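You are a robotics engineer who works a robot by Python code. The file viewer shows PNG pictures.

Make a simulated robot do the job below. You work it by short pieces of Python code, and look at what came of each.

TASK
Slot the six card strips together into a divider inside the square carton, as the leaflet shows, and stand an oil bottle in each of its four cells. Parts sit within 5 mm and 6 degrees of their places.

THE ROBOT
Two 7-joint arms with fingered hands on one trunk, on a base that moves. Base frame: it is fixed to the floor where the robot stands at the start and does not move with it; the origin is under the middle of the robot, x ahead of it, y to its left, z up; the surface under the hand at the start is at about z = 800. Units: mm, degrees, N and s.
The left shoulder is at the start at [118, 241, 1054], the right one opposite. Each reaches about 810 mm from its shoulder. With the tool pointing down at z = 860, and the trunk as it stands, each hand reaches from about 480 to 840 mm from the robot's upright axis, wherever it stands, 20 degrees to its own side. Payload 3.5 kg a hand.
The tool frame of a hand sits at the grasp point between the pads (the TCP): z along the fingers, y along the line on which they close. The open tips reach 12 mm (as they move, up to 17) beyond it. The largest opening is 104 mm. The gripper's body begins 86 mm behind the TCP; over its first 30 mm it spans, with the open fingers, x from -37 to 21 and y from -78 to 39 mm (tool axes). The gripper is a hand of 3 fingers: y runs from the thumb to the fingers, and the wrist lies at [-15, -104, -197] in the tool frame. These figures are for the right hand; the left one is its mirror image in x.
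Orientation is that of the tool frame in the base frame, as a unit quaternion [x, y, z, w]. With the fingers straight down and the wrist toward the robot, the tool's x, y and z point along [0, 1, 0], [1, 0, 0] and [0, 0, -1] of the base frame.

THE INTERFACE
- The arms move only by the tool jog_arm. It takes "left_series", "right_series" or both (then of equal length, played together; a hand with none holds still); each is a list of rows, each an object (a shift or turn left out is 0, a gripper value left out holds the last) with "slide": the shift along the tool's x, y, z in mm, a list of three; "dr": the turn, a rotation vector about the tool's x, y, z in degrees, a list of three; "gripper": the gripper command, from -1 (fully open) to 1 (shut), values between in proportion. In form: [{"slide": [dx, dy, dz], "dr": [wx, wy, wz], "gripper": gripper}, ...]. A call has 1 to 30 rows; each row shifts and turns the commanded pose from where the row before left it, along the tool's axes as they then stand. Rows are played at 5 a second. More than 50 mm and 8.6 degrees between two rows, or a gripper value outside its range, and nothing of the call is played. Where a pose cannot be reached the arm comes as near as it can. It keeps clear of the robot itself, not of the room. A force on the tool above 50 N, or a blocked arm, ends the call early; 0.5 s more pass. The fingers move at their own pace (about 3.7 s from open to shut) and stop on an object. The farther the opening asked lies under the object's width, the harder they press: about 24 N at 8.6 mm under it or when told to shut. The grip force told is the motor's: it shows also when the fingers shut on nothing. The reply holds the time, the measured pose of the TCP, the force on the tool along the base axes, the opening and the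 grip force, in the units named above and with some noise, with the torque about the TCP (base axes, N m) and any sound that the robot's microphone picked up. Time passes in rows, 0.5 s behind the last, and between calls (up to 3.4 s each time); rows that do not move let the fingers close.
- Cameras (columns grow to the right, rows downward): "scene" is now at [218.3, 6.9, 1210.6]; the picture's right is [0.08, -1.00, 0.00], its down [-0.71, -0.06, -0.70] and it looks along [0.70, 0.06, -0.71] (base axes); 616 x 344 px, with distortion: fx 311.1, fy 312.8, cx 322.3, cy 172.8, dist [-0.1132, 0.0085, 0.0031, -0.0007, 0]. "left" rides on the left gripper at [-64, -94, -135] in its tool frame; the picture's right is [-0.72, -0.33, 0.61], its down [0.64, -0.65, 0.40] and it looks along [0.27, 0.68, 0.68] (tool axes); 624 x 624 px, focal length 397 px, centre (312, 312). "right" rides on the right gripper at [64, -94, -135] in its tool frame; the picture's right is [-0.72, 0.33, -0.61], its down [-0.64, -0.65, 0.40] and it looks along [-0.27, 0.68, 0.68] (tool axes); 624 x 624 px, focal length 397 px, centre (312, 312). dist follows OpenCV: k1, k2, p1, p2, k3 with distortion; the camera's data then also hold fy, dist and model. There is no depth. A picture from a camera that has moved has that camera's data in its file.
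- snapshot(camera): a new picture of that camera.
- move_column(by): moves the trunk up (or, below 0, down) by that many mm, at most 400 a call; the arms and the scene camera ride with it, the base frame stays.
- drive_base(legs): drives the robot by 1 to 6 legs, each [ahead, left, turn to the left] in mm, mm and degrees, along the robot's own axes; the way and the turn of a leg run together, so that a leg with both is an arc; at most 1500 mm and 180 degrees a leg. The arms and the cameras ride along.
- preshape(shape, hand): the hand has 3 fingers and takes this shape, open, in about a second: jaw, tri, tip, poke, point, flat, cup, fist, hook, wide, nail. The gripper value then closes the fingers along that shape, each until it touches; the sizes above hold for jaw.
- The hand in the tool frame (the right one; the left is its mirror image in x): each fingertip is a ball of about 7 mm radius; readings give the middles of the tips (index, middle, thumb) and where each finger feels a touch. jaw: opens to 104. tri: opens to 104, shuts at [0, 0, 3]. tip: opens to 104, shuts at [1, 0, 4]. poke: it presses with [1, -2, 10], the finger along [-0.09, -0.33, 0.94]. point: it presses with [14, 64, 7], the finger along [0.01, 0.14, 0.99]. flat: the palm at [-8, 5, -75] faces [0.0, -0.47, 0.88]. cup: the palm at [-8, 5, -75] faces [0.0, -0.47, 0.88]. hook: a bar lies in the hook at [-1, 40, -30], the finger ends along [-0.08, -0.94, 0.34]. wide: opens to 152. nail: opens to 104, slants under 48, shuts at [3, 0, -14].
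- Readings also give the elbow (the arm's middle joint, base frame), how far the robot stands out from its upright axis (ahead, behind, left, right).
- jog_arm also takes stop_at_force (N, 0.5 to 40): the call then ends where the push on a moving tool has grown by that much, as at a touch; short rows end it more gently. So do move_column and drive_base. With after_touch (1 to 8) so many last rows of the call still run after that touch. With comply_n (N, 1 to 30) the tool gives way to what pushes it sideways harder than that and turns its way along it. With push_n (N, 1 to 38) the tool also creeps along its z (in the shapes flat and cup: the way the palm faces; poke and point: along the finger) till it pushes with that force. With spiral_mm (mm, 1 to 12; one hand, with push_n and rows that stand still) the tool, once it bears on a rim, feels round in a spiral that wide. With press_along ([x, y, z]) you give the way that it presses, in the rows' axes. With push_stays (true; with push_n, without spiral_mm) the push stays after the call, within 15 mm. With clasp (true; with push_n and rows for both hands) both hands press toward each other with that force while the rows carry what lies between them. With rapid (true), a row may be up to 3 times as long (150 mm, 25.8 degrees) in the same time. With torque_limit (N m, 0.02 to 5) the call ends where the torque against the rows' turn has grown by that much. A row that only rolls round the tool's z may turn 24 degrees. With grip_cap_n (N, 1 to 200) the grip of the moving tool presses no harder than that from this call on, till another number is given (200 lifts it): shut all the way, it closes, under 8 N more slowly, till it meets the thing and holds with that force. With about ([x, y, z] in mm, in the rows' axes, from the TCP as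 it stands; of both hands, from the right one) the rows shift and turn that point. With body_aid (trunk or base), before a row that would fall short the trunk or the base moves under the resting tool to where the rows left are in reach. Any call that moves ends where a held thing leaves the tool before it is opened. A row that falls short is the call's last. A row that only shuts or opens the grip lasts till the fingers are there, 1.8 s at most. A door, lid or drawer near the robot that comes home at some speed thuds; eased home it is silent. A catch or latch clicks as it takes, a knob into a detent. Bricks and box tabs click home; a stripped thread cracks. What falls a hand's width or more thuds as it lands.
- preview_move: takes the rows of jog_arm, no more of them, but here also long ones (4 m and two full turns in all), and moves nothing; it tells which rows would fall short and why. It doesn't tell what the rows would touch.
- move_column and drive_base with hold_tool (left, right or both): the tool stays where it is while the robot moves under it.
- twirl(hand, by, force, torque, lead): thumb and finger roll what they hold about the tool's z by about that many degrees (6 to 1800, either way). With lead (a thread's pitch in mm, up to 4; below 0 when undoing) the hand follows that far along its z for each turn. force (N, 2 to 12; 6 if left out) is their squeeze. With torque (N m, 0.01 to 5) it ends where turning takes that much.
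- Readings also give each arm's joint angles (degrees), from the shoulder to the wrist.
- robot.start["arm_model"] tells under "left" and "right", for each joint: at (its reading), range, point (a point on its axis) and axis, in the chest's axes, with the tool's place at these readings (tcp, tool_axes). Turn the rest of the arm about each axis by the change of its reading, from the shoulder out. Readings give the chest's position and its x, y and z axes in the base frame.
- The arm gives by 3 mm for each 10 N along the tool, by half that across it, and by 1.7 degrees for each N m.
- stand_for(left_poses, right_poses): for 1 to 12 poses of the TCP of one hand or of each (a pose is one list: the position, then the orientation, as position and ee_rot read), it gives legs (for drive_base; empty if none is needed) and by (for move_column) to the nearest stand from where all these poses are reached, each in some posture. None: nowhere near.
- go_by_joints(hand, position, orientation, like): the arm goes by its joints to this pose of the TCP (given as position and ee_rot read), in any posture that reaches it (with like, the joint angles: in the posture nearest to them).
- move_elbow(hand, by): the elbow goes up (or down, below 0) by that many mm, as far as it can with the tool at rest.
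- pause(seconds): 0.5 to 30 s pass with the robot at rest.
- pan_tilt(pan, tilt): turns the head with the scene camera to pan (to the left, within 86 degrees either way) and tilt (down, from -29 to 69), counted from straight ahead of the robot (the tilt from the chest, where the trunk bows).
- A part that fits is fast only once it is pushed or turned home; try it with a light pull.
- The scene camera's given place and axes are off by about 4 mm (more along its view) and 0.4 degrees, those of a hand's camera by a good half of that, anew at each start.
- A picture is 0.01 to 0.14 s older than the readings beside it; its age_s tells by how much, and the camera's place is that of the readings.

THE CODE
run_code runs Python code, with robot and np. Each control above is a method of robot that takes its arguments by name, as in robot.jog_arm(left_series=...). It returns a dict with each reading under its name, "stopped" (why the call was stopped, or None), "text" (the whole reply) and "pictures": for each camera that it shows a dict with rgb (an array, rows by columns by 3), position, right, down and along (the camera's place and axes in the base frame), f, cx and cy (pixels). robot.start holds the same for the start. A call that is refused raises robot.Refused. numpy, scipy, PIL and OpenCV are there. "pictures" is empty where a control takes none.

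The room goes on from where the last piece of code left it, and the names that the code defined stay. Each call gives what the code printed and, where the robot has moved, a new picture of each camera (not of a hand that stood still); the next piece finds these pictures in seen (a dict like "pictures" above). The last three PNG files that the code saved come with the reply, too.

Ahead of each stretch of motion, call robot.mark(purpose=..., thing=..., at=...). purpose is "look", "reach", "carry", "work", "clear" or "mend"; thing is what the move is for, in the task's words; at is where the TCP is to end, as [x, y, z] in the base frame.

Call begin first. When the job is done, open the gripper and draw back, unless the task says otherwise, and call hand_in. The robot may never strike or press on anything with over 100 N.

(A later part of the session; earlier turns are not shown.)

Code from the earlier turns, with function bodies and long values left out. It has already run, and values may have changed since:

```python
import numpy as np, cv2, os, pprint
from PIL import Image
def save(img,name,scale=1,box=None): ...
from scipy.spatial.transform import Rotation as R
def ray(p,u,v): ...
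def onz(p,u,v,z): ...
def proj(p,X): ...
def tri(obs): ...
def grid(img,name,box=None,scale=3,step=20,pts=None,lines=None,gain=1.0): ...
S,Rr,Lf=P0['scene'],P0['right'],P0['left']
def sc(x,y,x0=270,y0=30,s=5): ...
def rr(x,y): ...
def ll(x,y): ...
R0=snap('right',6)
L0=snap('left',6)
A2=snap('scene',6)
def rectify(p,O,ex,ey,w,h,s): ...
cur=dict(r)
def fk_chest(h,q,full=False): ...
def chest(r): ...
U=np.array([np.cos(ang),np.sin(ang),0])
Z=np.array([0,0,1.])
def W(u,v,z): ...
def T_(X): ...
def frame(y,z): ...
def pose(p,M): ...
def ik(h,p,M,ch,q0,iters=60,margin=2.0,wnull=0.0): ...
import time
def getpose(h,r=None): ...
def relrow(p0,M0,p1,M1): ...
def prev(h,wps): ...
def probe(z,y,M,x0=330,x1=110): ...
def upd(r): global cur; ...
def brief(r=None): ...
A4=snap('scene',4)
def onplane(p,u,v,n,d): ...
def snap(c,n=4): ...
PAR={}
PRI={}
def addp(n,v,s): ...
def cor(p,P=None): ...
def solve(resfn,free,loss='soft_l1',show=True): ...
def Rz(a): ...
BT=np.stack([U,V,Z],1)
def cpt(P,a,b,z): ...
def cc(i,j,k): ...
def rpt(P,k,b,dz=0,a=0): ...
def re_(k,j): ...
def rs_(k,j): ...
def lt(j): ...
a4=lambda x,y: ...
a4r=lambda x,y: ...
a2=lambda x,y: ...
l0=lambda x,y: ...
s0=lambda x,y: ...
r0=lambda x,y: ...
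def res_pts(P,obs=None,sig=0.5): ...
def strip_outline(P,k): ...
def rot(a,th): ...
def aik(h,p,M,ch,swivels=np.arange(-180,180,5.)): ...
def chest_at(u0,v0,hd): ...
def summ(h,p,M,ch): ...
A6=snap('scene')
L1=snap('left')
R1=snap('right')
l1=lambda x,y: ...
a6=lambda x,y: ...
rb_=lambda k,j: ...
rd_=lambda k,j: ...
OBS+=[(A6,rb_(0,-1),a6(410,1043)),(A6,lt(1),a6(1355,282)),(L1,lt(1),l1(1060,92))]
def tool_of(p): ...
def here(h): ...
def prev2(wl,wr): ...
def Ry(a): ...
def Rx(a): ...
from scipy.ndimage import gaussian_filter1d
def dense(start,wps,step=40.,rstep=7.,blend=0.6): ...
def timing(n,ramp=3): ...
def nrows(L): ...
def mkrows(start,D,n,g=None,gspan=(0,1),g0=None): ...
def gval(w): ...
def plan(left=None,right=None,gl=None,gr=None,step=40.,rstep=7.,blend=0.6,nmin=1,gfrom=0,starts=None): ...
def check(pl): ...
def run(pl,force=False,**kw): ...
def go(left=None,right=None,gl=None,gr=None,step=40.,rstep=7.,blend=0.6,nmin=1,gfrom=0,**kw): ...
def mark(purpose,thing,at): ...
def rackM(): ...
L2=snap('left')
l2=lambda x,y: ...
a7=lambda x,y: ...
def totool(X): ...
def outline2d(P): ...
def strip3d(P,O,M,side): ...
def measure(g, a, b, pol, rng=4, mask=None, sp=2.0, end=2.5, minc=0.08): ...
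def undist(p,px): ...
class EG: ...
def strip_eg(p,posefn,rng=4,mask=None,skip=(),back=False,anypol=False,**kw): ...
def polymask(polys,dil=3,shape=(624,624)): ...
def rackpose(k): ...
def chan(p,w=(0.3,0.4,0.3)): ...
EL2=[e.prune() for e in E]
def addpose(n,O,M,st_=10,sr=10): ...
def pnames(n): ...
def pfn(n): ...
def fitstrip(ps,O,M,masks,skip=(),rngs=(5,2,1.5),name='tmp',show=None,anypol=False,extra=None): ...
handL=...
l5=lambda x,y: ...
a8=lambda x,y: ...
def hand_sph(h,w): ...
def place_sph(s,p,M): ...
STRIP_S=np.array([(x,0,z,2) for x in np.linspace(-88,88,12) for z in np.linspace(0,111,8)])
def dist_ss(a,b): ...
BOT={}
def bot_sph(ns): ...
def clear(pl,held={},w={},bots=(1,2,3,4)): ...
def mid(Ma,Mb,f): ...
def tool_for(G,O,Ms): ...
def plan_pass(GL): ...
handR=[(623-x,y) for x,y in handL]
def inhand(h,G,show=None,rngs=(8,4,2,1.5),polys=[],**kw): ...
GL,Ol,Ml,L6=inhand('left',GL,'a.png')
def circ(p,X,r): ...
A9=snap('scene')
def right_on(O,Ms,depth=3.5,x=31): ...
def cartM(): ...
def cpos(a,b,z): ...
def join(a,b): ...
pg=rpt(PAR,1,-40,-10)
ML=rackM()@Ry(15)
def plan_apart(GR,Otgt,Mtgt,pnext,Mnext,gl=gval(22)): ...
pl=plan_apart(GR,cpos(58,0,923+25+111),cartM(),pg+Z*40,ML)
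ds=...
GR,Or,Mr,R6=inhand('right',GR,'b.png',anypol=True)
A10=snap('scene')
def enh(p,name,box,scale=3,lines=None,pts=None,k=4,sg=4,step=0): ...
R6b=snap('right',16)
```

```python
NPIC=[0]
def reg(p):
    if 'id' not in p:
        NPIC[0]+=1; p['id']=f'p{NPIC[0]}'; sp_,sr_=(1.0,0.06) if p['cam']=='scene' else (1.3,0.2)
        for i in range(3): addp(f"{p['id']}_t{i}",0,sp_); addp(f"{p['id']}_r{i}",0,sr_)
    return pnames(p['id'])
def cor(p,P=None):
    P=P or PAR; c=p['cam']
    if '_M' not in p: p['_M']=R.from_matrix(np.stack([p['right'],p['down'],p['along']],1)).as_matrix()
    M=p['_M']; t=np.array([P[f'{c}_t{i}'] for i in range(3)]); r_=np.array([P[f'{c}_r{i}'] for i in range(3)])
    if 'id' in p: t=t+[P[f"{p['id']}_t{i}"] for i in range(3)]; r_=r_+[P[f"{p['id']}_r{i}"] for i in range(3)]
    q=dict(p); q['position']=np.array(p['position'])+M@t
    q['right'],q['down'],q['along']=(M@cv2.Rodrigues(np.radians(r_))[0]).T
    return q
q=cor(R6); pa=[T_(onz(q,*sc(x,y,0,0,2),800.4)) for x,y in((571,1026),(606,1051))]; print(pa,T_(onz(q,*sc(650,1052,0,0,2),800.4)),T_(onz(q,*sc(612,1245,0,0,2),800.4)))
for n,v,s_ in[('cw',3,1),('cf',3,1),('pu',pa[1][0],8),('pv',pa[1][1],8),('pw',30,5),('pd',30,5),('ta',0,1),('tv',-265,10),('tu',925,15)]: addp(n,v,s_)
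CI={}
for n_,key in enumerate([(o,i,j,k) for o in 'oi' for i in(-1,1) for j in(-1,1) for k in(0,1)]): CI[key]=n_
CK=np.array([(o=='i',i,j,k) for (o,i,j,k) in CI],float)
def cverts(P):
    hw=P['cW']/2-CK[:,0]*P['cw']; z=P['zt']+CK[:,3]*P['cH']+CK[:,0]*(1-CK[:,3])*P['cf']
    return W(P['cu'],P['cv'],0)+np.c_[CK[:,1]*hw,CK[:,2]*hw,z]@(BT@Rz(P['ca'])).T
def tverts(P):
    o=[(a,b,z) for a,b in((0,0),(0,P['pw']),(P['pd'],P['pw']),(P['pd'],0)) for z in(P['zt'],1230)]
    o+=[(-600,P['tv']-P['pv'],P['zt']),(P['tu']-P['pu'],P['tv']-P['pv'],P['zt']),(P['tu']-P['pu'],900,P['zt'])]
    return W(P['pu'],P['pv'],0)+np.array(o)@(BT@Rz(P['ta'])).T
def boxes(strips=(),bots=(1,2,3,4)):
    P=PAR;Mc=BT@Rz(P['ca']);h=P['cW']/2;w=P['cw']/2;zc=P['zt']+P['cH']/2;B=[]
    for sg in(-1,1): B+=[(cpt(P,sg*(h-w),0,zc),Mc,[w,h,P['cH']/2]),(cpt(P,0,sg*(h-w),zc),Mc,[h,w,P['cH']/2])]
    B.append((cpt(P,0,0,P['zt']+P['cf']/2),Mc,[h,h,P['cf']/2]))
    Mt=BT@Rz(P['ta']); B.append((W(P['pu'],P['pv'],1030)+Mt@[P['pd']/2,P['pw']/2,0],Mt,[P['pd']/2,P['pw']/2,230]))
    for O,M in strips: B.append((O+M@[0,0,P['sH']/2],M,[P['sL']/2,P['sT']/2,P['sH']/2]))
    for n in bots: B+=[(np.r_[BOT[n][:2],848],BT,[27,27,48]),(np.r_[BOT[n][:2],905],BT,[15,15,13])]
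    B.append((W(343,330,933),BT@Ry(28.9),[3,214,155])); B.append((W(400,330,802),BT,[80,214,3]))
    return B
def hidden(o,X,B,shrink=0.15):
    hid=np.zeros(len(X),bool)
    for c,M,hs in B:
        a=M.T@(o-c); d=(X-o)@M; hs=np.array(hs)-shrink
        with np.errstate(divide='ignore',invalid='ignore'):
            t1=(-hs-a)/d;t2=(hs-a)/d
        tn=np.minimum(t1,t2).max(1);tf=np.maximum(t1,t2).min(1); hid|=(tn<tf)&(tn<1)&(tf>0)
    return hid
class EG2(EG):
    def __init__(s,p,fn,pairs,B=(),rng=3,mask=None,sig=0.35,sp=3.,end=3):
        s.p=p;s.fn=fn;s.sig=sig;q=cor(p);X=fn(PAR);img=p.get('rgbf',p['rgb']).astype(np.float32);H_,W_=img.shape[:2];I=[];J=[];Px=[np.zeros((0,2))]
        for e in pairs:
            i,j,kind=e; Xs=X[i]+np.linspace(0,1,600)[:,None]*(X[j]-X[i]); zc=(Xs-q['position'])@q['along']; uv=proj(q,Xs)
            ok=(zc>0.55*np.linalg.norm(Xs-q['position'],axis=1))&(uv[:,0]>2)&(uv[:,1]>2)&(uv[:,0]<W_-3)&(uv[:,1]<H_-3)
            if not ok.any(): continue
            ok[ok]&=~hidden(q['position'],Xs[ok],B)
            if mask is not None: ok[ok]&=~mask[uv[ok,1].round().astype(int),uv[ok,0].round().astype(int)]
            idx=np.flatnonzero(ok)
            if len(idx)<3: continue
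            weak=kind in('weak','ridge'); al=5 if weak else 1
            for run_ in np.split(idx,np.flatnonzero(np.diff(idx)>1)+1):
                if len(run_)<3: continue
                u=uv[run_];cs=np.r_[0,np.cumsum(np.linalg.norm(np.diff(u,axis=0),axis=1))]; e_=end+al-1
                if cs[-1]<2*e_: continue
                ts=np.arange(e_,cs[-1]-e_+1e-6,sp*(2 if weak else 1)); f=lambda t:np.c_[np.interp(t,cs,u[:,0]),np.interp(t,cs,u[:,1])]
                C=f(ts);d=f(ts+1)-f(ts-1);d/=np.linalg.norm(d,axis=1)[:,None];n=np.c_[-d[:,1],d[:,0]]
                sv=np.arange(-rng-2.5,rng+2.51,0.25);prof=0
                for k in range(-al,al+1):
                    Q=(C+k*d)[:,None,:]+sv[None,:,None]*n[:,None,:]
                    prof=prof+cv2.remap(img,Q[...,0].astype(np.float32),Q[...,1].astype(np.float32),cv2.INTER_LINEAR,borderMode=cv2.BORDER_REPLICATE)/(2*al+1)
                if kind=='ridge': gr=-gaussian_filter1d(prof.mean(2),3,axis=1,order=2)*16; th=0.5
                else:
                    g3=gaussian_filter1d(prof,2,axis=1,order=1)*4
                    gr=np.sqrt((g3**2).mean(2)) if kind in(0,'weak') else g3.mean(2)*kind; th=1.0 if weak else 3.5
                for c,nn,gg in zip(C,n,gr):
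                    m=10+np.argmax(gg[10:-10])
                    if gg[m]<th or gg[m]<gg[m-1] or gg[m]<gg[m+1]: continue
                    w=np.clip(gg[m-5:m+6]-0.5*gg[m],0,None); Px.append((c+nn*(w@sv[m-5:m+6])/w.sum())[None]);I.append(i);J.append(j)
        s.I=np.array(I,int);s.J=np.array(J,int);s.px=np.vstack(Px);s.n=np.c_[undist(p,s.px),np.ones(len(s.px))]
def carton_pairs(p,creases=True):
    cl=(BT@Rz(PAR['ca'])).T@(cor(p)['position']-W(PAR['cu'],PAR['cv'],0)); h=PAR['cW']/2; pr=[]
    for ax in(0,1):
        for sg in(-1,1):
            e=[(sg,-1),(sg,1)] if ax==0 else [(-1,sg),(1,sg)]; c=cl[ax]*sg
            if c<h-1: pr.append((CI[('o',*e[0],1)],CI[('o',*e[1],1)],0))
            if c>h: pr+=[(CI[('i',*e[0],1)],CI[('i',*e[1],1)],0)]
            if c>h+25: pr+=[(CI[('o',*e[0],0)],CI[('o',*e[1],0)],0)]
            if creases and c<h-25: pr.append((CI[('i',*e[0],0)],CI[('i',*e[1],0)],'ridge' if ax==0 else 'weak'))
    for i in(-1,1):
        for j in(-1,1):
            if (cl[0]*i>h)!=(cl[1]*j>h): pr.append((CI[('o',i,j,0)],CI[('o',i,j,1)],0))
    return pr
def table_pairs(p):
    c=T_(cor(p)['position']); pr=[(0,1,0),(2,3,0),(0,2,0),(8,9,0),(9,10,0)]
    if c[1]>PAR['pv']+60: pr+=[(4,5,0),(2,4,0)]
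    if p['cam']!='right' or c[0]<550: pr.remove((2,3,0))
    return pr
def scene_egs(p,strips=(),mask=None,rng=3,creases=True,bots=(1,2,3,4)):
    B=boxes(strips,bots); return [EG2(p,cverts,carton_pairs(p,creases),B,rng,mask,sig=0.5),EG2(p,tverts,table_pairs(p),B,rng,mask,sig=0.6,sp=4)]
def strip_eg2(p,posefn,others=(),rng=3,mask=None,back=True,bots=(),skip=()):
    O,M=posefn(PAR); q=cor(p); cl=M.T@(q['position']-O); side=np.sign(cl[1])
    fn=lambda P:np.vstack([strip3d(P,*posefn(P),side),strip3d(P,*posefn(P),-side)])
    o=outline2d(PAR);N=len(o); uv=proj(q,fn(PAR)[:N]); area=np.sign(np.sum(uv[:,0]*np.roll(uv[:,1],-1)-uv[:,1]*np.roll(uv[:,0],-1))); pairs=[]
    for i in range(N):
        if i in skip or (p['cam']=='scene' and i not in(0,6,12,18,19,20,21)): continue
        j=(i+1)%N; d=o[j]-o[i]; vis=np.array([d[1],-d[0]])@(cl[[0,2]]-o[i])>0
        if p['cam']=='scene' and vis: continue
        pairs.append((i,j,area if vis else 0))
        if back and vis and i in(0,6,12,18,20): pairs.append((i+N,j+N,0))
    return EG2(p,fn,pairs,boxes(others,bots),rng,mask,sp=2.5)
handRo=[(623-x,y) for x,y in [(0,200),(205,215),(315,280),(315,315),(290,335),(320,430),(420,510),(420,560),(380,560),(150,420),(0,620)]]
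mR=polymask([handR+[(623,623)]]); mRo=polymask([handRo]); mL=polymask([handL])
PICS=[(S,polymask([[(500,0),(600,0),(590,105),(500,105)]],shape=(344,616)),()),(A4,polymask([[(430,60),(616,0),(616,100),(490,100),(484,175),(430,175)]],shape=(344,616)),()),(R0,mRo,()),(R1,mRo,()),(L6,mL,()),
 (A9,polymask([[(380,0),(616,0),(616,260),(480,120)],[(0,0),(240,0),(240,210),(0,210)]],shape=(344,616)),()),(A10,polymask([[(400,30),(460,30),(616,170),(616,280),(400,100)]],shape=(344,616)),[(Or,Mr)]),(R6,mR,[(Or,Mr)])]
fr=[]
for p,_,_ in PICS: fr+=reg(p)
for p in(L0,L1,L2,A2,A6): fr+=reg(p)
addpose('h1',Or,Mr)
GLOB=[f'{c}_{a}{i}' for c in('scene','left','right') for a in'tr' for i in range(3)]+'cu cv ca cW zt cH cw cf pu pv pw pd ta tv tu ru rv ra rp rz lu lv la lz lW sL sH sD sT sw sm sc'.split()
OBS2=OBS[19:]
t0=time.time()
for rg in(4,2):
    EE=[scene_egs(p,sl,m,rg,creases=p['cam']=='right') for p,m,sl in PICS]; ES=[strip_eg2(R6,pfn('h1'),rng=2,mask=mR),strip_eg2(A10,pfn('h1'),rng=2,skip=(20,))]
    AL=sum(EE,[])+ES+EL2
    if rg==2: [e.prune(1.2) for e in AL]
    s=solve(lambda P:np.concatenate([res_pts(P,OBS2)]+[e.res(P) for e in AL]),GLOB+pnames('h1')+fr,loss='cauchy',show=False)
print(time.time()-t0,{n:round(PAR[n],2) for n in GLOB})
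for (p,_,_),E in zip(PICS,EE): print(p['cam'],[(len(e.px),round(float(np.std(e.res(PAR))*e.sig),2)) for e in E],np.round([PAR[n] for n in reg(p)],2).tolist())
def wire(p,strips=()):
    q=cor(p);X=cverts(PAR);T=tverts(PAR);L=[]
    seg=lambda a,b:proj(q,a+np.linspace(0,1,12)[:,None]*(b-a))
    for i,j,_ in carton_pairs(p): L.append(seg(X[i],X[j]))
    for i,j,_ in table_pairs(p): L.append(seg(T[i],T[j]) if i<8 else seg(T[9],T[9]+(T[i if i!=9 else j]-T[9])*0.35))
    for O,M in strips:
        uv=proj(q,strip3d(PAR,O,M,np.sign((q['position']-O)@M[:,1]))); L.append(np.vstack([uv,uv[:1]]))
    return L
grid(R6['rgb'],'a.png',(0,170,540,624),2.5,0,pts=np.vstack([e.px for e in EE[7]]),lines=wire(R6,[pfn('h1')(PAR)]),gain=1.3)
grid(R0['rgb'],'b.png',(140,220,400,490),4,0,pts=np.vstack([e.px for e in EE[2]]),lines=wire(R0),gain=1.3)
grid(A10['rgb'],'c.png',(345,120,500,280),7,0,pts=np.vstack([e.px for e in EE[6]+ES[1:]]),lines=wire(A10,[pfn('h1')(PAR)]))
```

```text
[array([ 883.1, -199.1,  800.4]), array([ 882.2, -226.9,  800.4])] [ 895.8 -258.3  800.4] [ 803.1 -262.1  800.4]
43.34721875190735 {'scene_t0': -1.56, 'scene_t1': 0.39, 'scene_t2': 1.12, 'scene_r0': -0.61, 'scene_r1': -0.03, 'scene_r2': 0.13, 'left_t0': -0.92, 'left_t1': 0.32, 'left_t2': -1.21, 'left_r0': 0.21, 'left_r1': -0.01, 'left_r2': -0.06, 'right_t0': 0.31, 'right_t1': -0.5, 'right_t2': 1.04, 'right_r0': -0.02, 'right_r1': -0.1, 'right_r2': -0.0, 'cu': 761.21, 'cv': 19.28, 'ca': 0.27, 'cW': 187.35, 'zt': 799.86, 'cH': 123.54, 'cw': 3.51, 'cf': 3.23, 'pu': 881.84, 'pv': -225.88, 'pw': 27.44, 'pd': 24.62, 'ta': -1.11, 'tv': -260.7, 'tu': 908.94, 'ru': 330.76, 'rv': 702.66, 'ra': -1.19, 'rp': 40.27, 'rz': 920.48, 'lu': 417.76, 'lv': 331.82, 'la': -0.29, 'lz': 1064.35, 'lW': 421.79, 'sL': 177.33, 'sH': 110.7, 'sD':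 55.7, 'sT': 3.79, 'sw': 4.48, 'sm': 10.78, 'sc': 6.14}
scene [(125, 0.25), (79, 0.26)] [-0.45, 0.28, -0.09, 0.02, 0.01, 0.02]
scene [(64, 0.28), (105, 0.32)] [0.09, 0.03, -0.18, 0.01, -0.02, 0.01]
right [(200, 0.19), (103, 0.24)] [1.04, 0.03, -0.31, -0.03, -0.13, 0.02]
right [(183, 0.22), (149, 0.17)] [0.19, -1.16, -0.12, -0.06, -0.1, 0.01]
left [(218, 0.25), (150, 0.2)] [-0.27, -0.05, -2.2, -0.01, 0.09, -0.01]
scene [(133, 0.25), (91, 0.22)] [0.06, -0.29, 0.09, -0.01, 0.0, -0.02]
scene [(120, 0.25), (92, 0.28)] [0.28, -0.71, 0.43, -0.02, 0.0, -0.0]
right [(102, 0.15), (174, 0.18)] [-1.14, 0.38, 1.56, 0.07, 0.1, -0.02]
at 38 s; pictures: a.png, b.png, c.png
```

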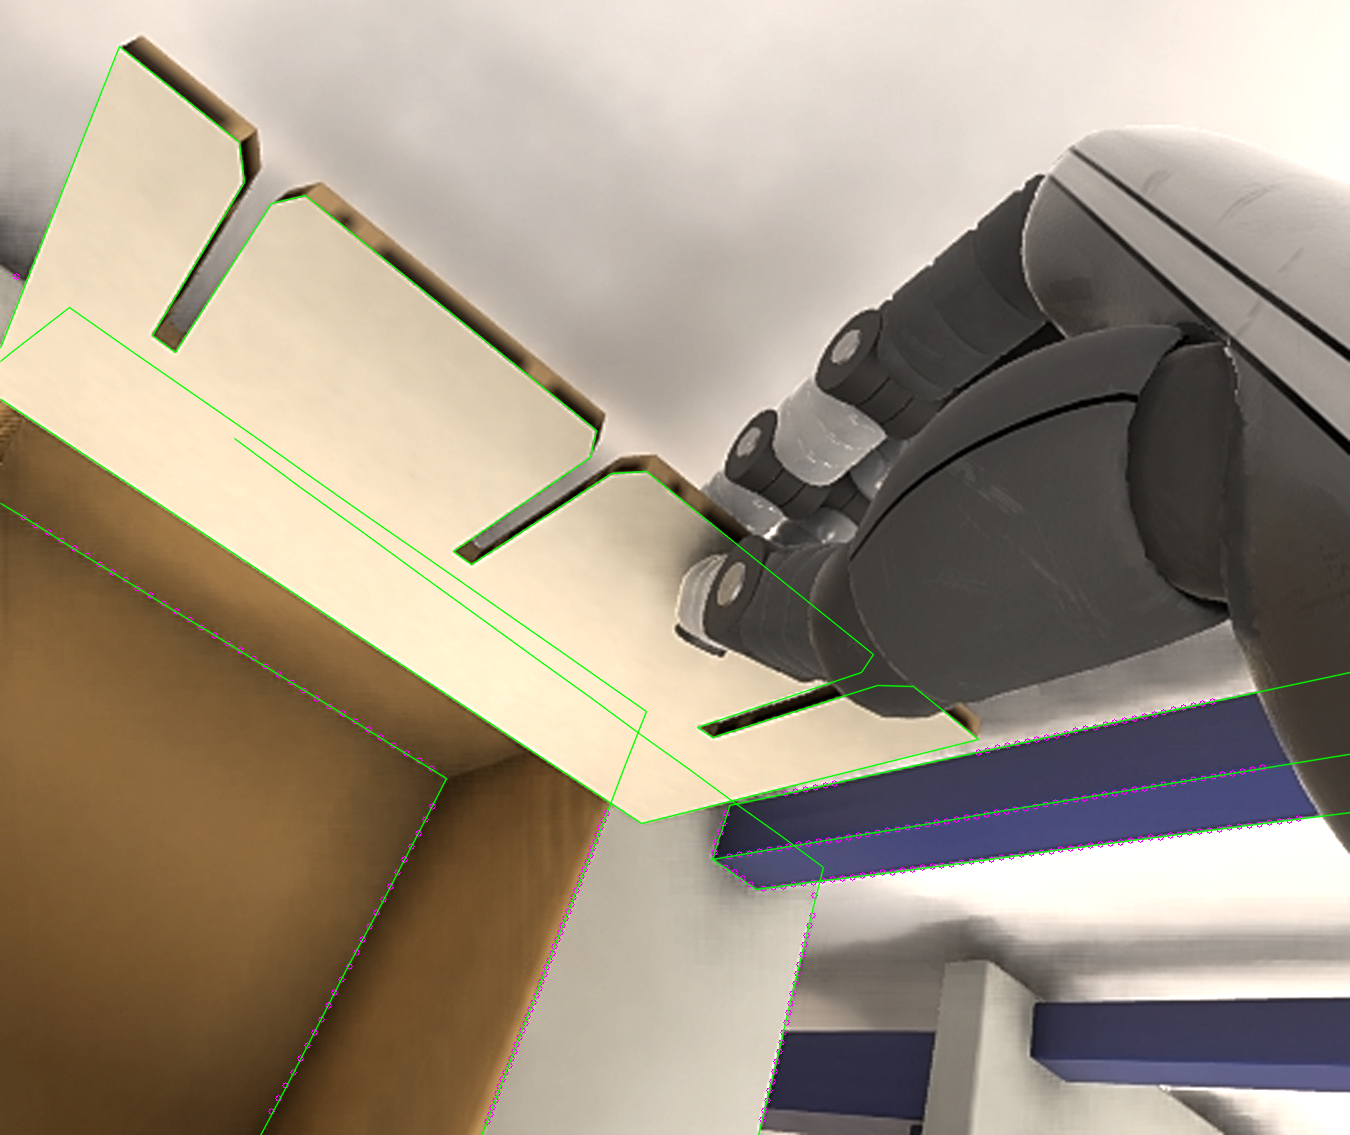

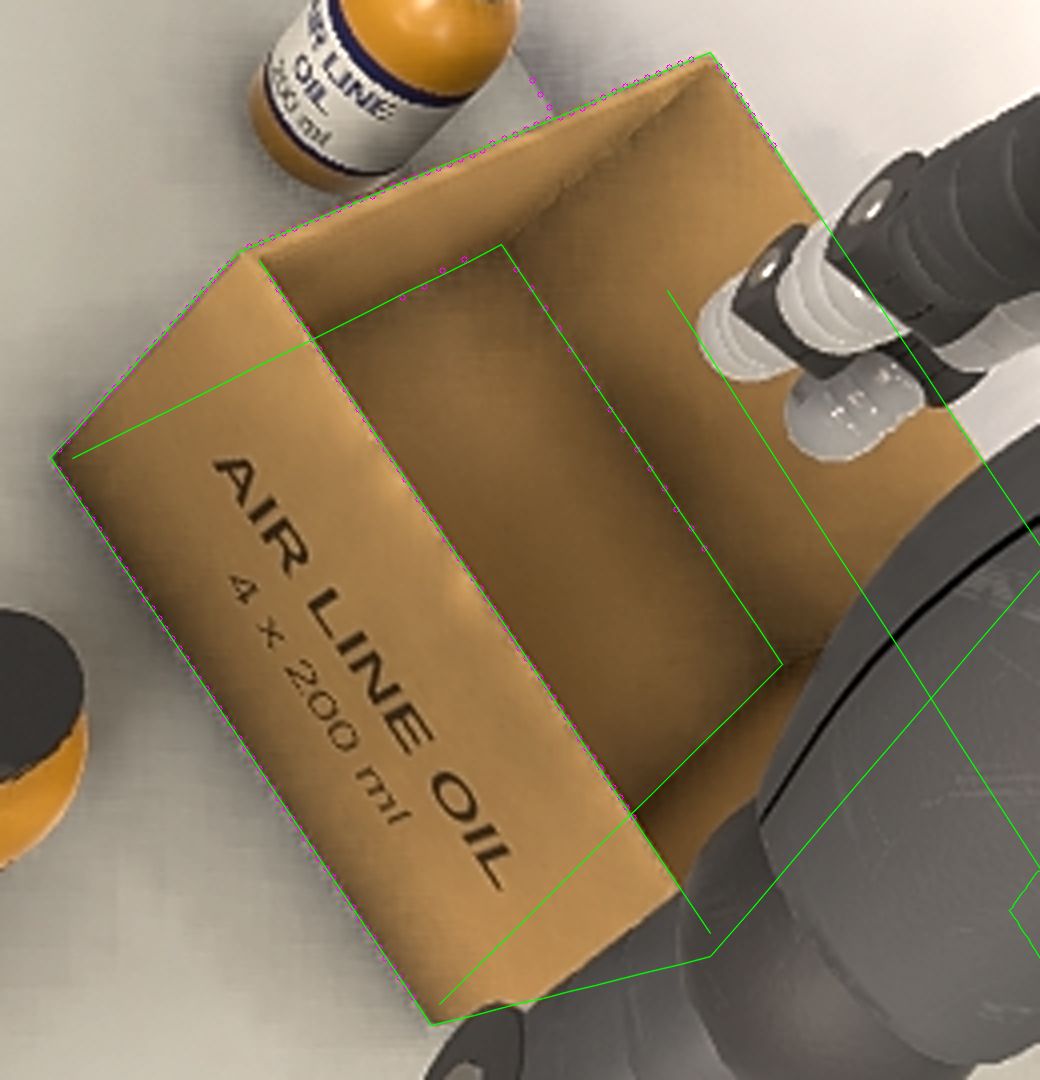

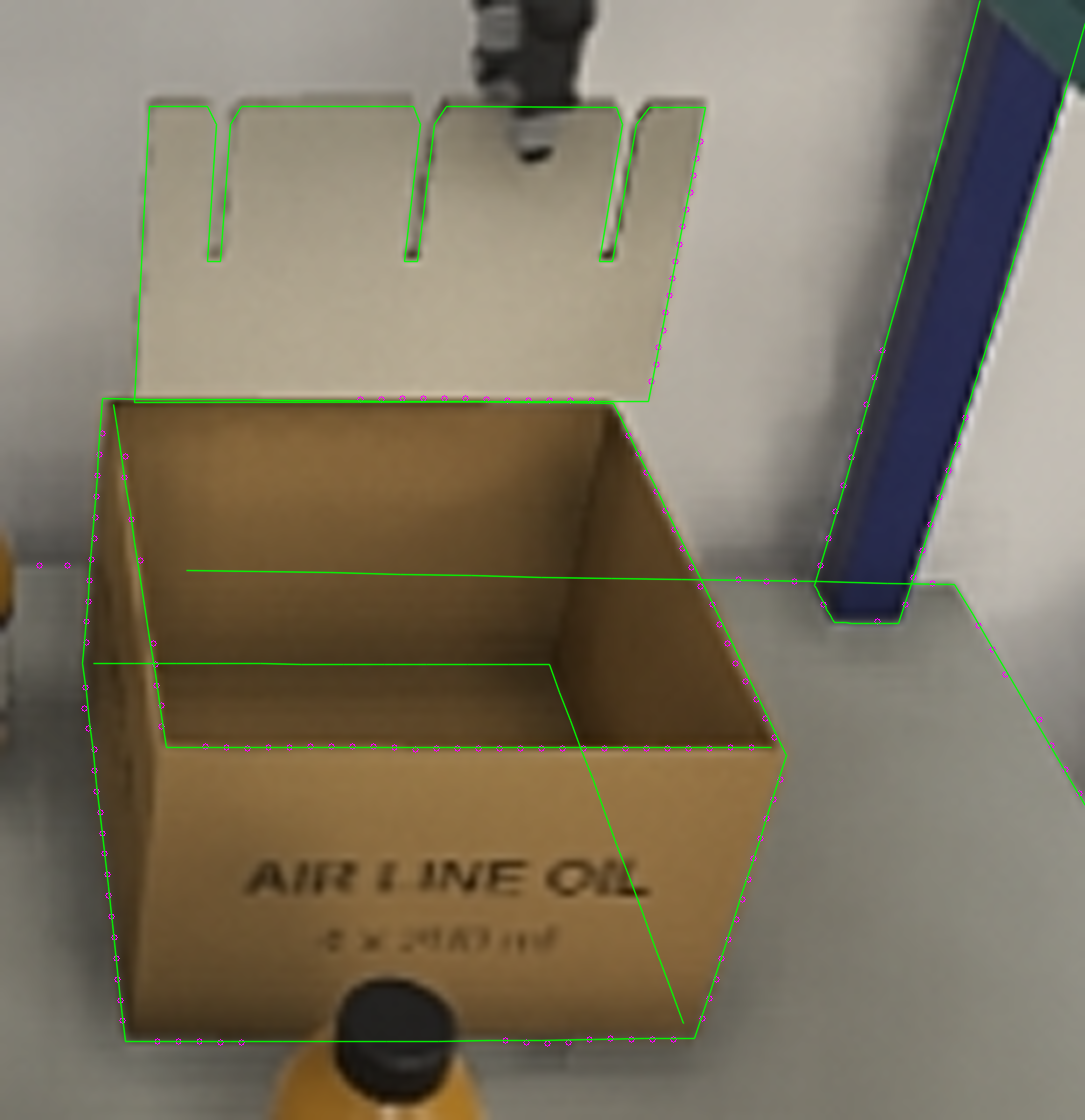

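```python
def vtool(p):
    P=dict(PAR)
    for n in pnames(p['cam']): P[n]=0
    return tool_of(cor(p,P))
def zfloor(): return PAR['zt']+PAR['cf']
def spose(a,b,h,lean=0,yaw=0,roll=0):
    "lower strip: foot centre at (a,b), h over the floor; lean>0: top toward the far wall"
    M=cartM()@Rz(yaw)@Rx(lean)@Ry(roll); return cpos(a,b,zfloor()+h)-M[:,2]*PAR['sH'],M
def incart(X): return (np.array(X)-cpos(0,0,zfloor()))@(BT@Rz(PAR['ca']))
def sdesc(O,M):
    f=incart(O+M[:,2]*PAR['sH']); t=incart(O); e=R.from_matrix(cartM().T@M).as_euler('ZXY',degrees=True)
    return f'foot a={f[0]:.2f} b={f[1]:.2f} h={f[2]:.2f} | top a={t[0]:.2f} b={t[1]:.2f} h={t[2]:.2f} | yaw={e[0]:.2f} lean={e[1]:.2f} roll={e[2]:.2f}'
STR={}; LOG=[]
def locate(G=None,guess=None,mask=None,rngs=(6,3,1.5),show='a.png',cam='right',free_strips=(),free_cart=False,p=None,bots=(1,2,3,4),box=None,desc=None):
    p=p or snap(cam); mask=(mR if cam=='right' else mL) if mask is None else mask; fr=reg(p); tp,tM=tool_of(p); desc=desc or sdesc
    names=[]
    if G is not None: guess=(tp+tM@G[0],tM@G[1])
    if guess is not None: addpose('held',*guess); names.append('held')
    for n in STR: addpose(n,*STR[n],st_=2,sr=1); names.append(n)
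    fs=[n for n in names if n=='held' or n in free_strips]
    for n in fs: fr=fr+pnames(n)
    if free_cart:
        for n,s_ in(('cu',2),('cv',2),('ca',1)): PRI[n]=(PAR[n],s_)
        fr=fr+['cu','cv','ca']
    for k,rg in enumerate(rngs):
        SP={n:pfn(n)(PAR) for n in names}
        E=scene_egs(p,list(SP.values()),mask,rg,creases=rg<=3,bots=bots)+[strip_eg2(p,pfn(n),[SP[m] for m in names if m!=n],rg if n=='held' else min(rg,4),mask,back=rg<2) for n in names]
        f=lambda P:np.concatenate([e.res(P) for e in E]); solve(f,fr,loss='cauchy',show=False)
    [e.prune(0.8) for e in E]; s=solve(f,fr,show=False); SP={n:pfn(n)(PAR) for n in names}
    print('fit',[(len(e.px),round(float(np.sqrt(np.mean(e.res(PAR)**2))*e.sig),2) if len(e.px) else 0) for e in E],'nuis',np.round([PAR[n] for n in reg(p)],2).tolist(),'cart',np.round([PAR[n] for n in('cu','cv','ca')],2).tolist())
    for n in fs: print(n,(desc if n=='held' or n.startswith('up') else sdesc)(*SP[n]))
    tp,tM=vtool(p); out=dict(p=p,tool=(tp,tM),E=E,SP=SP); print('TCP',np.round(incart(tp),2).tolist())
    if 'held' in SP:
        O,M=SP['held']; out['G']=(tM.T@(O-tp),tM.T@M); out['S']=(O,M); print('in tool',out['G'][0],R.from_matrix(out['G'][1]).as_euler('YXZ',degrees=True))
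    if show: grid(p['rgb'],show,box or (0,100,560,624),2.5,0,pts=np.vstack([e.px for e in E])[::2],lines=wire(p,list(SP.values())),gain=1.3)
    LOG.append(out); return out
tp,tM=vtool(R6); O,M=pfn('h1')(PAR); GR=(tM.T@(O-tp),tM.T@M); print(sdesc(O,M),GR[0])
tgt=spose(65,0,125,lean=-4); print(sdesc(*tgt))
def gor(wps,loc=None,g=None,step=10,rstep=2,blend=0.6,nmin=1,gfrom=0,**kw):
    return run(plan(right=wps,gr=g,step=step,rstep=rstep,blend=blend,nmin=nmin,gfrom=gfrom,starts={'right':loc['tool']} if loc else None),**kw)
gor([tool_for(GR,*tgt)],dict(tool=(tp,tM)))
lc=locate(GR)
```

```text
foot a=57.36 b=-1.28 h=144.96 | top a=58.14 b=1.11 h=255.63 | yaw=0.92 lean=0.38 roll=-1.24 [30.3 -0.6 -5. ]
foot a=65.00 b=0.00 h=125.00 | top a=57.28 b=-0.00 h=235.43 | yaw=-0.00 lean=-4.00 roll=0.00
fit [(95, 0.13), (186, 0.19), (490, 0.15)] nuis [-0.86, -0.71, 0.13, 0.03, 0.14, 0.03] cart [761.21, 19.28, 0.27]
held foot a=63.13 b=0.86 h=125.13 | top a=56.29 b=0.67 h=235.62 | yaw=0.00 lean=-3.54 roll=0.09
TCP [56.68, -29.89, 231.43]
in tool [30.4 -0.2 -5.2] [ 1.8  5.  -0.9]
at 39 s; pictures: scene, right, a.png
```

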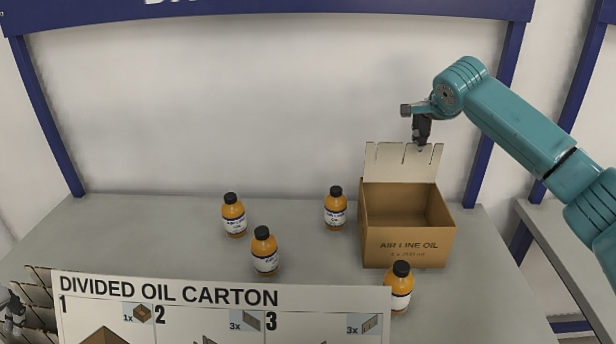

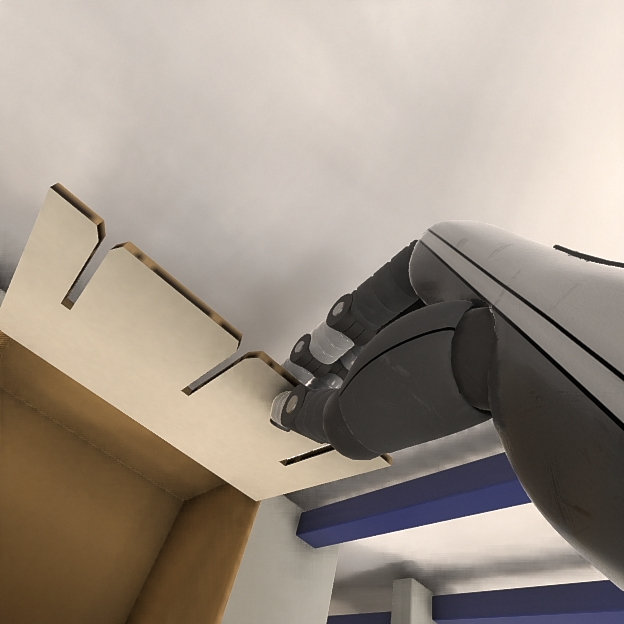

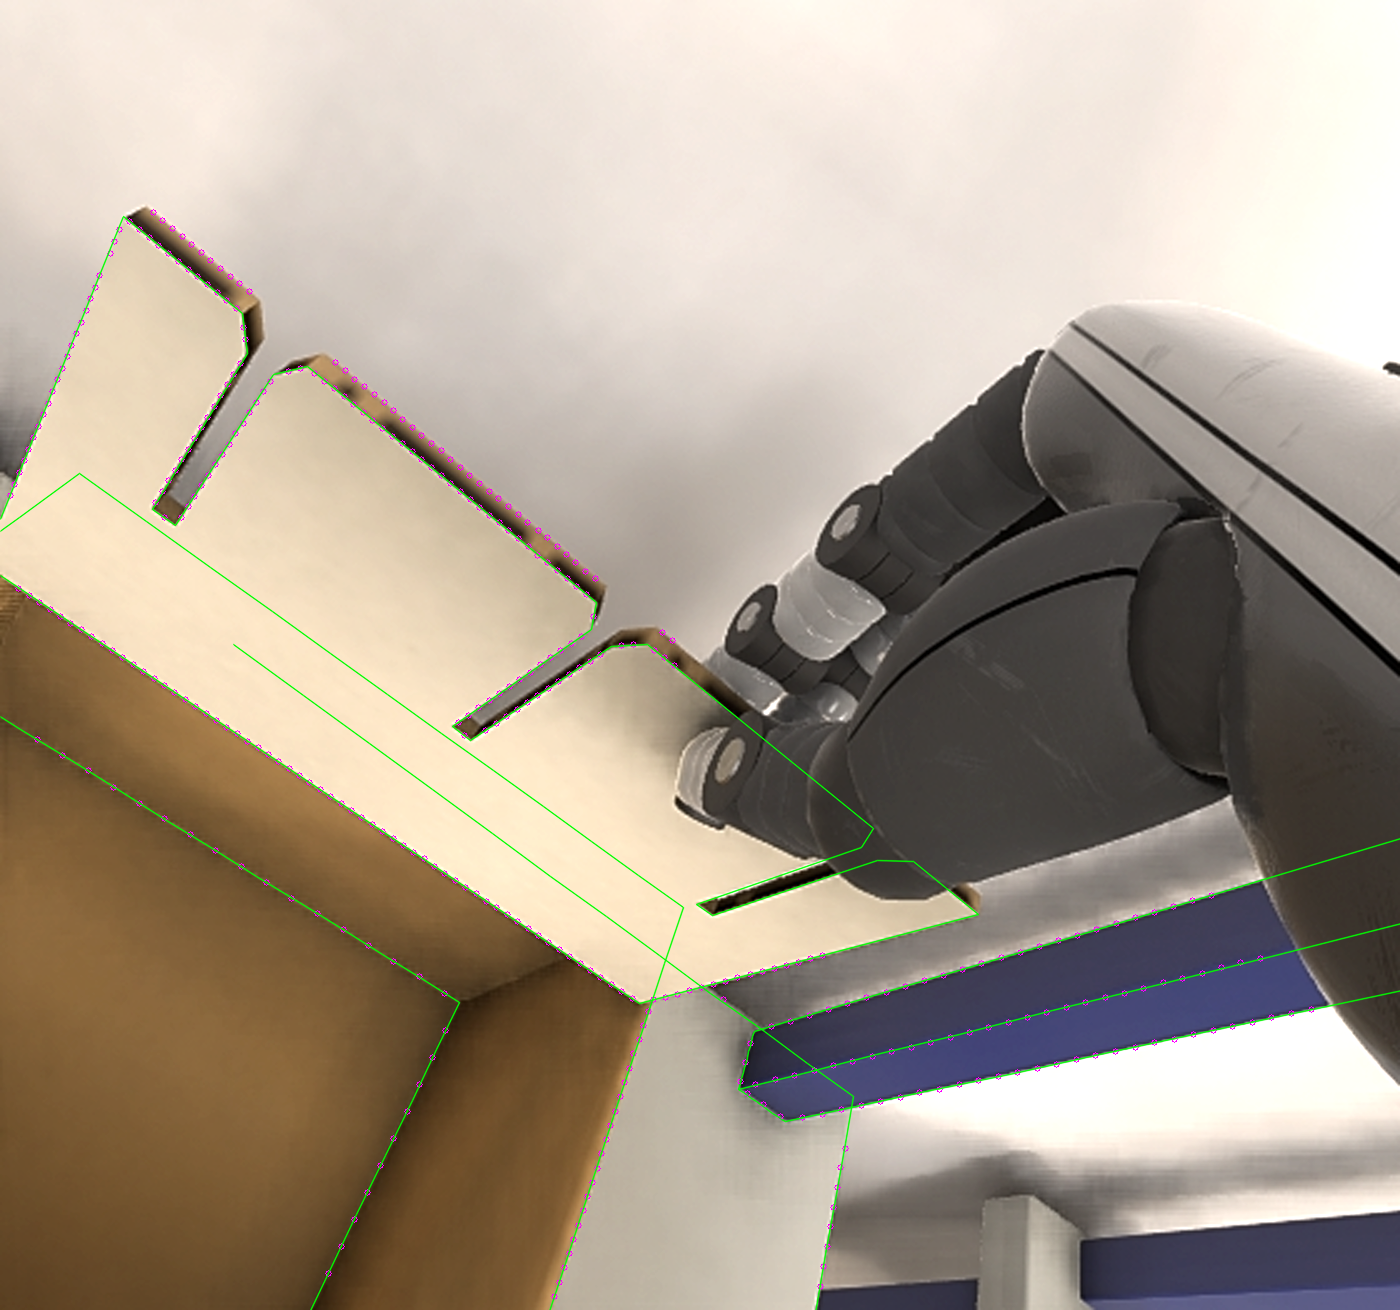

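```python
GR=lc['G']
gor([tool_for(GR,*spose(64.5,0,122.5,lean=-4)),tool_for(GR,*spose(65,0,95,lean=-4))],lc,step=5,blend=0,stop_at_force=3)
lc=locate(GR); print(cur['right_contact_force'])
```

```text
fit [(102, 0.19), (175, 0.22), (484, 0.16)] nuis [-0.0, 0.99, 1.22, 0.11, 0.01, -0.03] cart [761.21, 19.28, 0.27]
held foot a=66.64 b=1.22 h=95.14 | top a=57.62 b=-0.00 h=205.46 | yaw=-1.21 lean=-4.68 roll=0.54
TCP [58.96, -30.59, 200.91]
in tool [30.4 -1.1 -5.6] [ 2.4  4.3 -2. ]
[0.4, 0.2, -0.3]
at 41 s; pictures: scene, right, a.png
```

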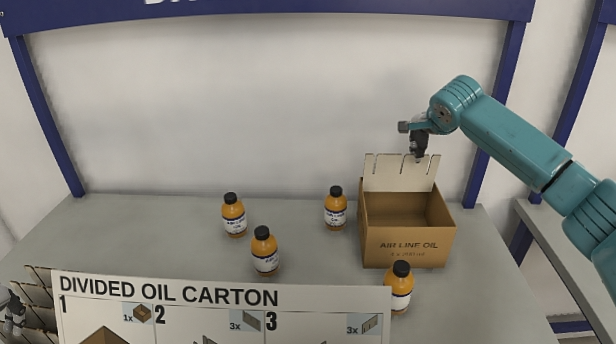

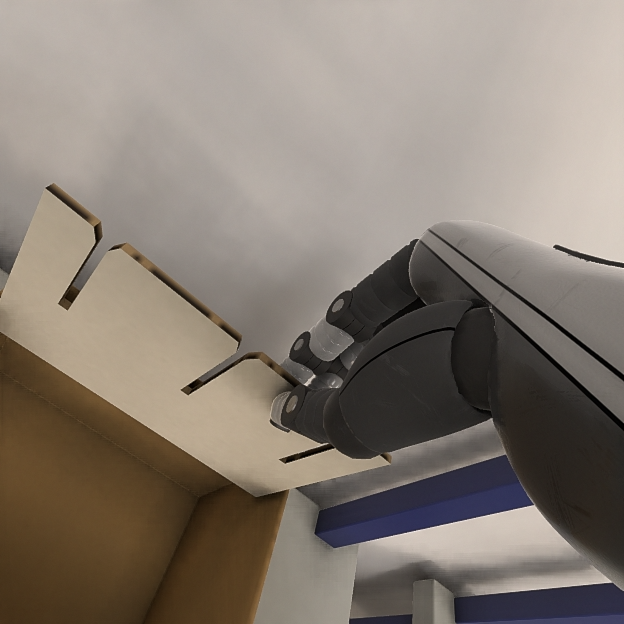

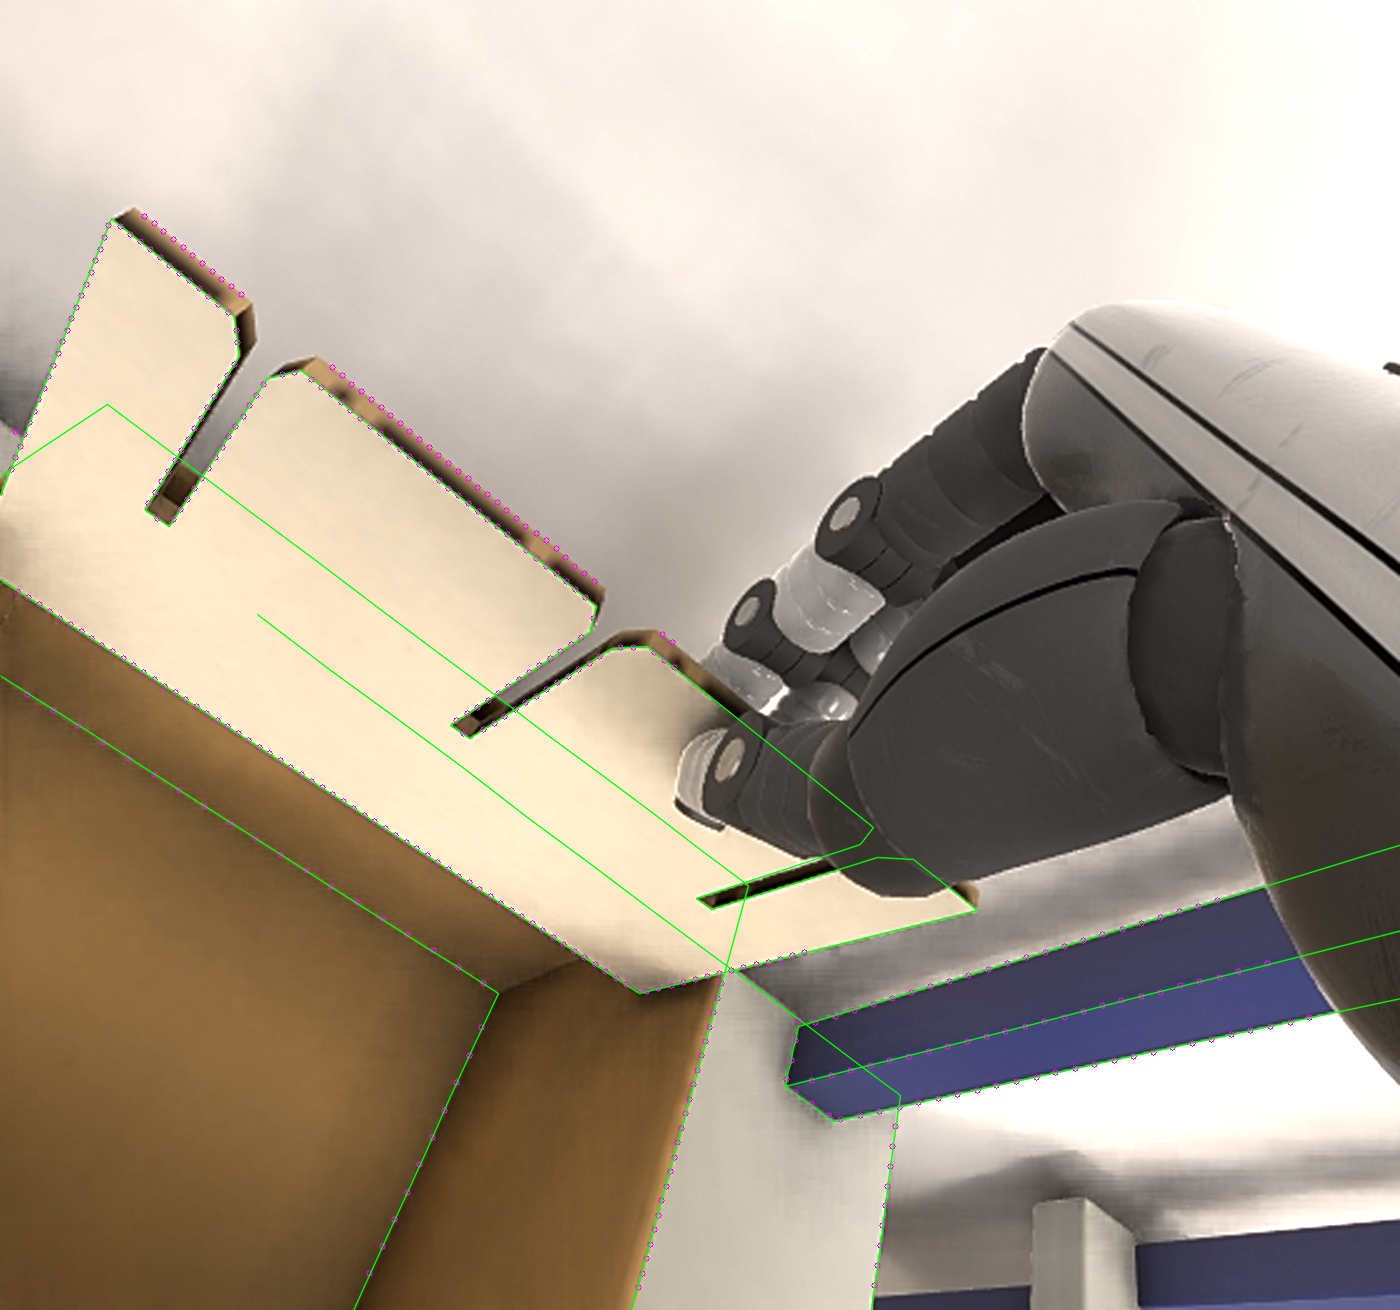

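```python
for i in range(3):
    upd(robot.pause(seconds=0.5)); lc=locate(lc['G'],show=None,rngs=(5,2,1.5)); print(cur['t'],cur['right_grasp_force'],cur['right_mean force'])
```

```text
fit [(102, 0.19), (175, 0.23), (484, 0.15)] nuis [0.09, 1.01, 1.22, 0.11, 0.01, -0.03] cart [761.21, 19.28, 0.27]
held foot a=66.61 b=1.21 h=95.25 | top a=57.62 b=-0.04 h=205.57 | yaw=-1.20 lean=-4.67 roll=0.55
TCP [58.95, -30.63, 201.03]
in tool [30.4 -1.1 -5.6] [ 2.3  4.3 -2. ]
41.6 10.1 [-0.18, -0.22, 0.11]
fit [(102, 0.21), (176, 0.23), (484, 0.16)] nuis [0.18, 0.95, 1.17, 0.11, -0.0, -0.02] cart [761.21, 19.28, 0.27]
held foot a=66.54 b=1.26 h=95.46 | top a=57.62 b=-0.04 h=205.78 | yaw=-1.23 lean=-4.64 roll=0.57
TCP [58.97, -30.63, 201.23]
in tool [30.4 -1.1 -5.6] [ 2.4  4.4 -2. ]
42.1 9.7 [-0.16, -0.26, -0.52]
fit [(101, 0.19), (175, 0.23), (483, 0.16)] nuis [0.14, 0.97, 1.15, 0.12, 0.0, -0.02] cart [761.21, 19.28, 0.27]
held foot a=66.55 b=1.25 h=95.42 | top a=57.61 b=0.00 h=205.75 | yaw=-1.23 lean=-4.65 roll=0.55
TCP [58.95, -30.59, 201.21]
in tool [30.4 -1.1 -5.6] [ 2.3  4.4 -2. ]
42.6 10.1 [-0.04, -0.09, 0.14]
at 43 s; pictures: scene
```

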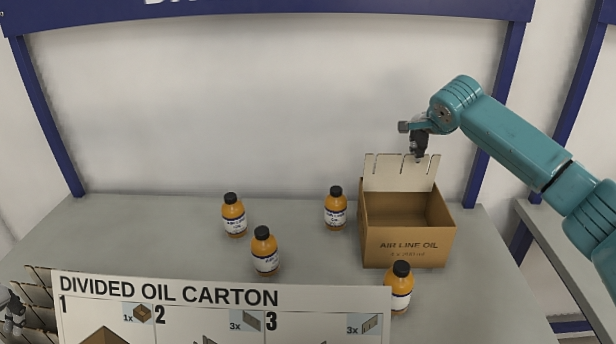

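```python
p=lc['p']; A11=snap('scene',10); reg(A11)
mS=polymask([[(395,60),(460,60),(616,170),(616,290),(395,150)]],shape=(344,616))
O,M=lc['S']; addpose('h2',O,M,st_=0.05,sr=0.05); PRI['h2_t0']=(0,5); PRI['h2_t2']=(0,2)
for rg in(3,1.5):
    E=scene_egs(A11,[(O,M)],mS,rg,creases=False); solve(lambda P:E[0].res(P),reg(A11),loss='cauchy',show=False)
q=cor(A11); img=rectify(q,O+M@[-100,-1.9,-10],M[:,0],M[:,2],200,130,6)
for xx in(-88.65,-65,0,65,88.65): cv2.line(img,(int((xx+100)*6),0),(int((xx+100)*6),200),(0,255,0),1)
Image.fromarray(img).save('a.png')
g=img.mean(2)[150:330].mean(0)
for xx in(-88.65,-65,0,65,88.65): i=int((xx+100)*6); print(xx,g[i-36:i+37:6].round())
grid(p['rgb'],'b.png',(0,240,110,350),9,0,lines=wire(p,[lc['S']]),gain=1.3)
q=cor(A11); img=rectify(q,cpos(110,110,923.4),-cartM()[:,0],-cartM()[:,1],220,220,5)
for xx in(-93.67,93.67): cv2.line(img,(int((xx+110)*5),500),(int((xx+110)*5),700),(0,255,0),1)
Image.fromarray(img).save('c.png')
```

```text
-88.65 [173. 173. 174. 173. 172. 167. 139. 152. 147. 145. 146. 146. 147.]
-65 [152. 152. 138. 112.  98. 117. 136. 183. 178. 158. 145. 142. 142.]
0 [153. 156. 152. 133. 104.  84.  78. 101. 123. 142. 153. 155. 153.]
65 [151. 149. 140. 129. 121. 117. 105. 124. 133. 141. 146. 149. 150.]
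88.65 [147. 147. 148. 148. 147. 140. 117. 130. 134. 141. 143. 143. 143.]
at 43 s; pictures: a.png, b.png, c.png
```

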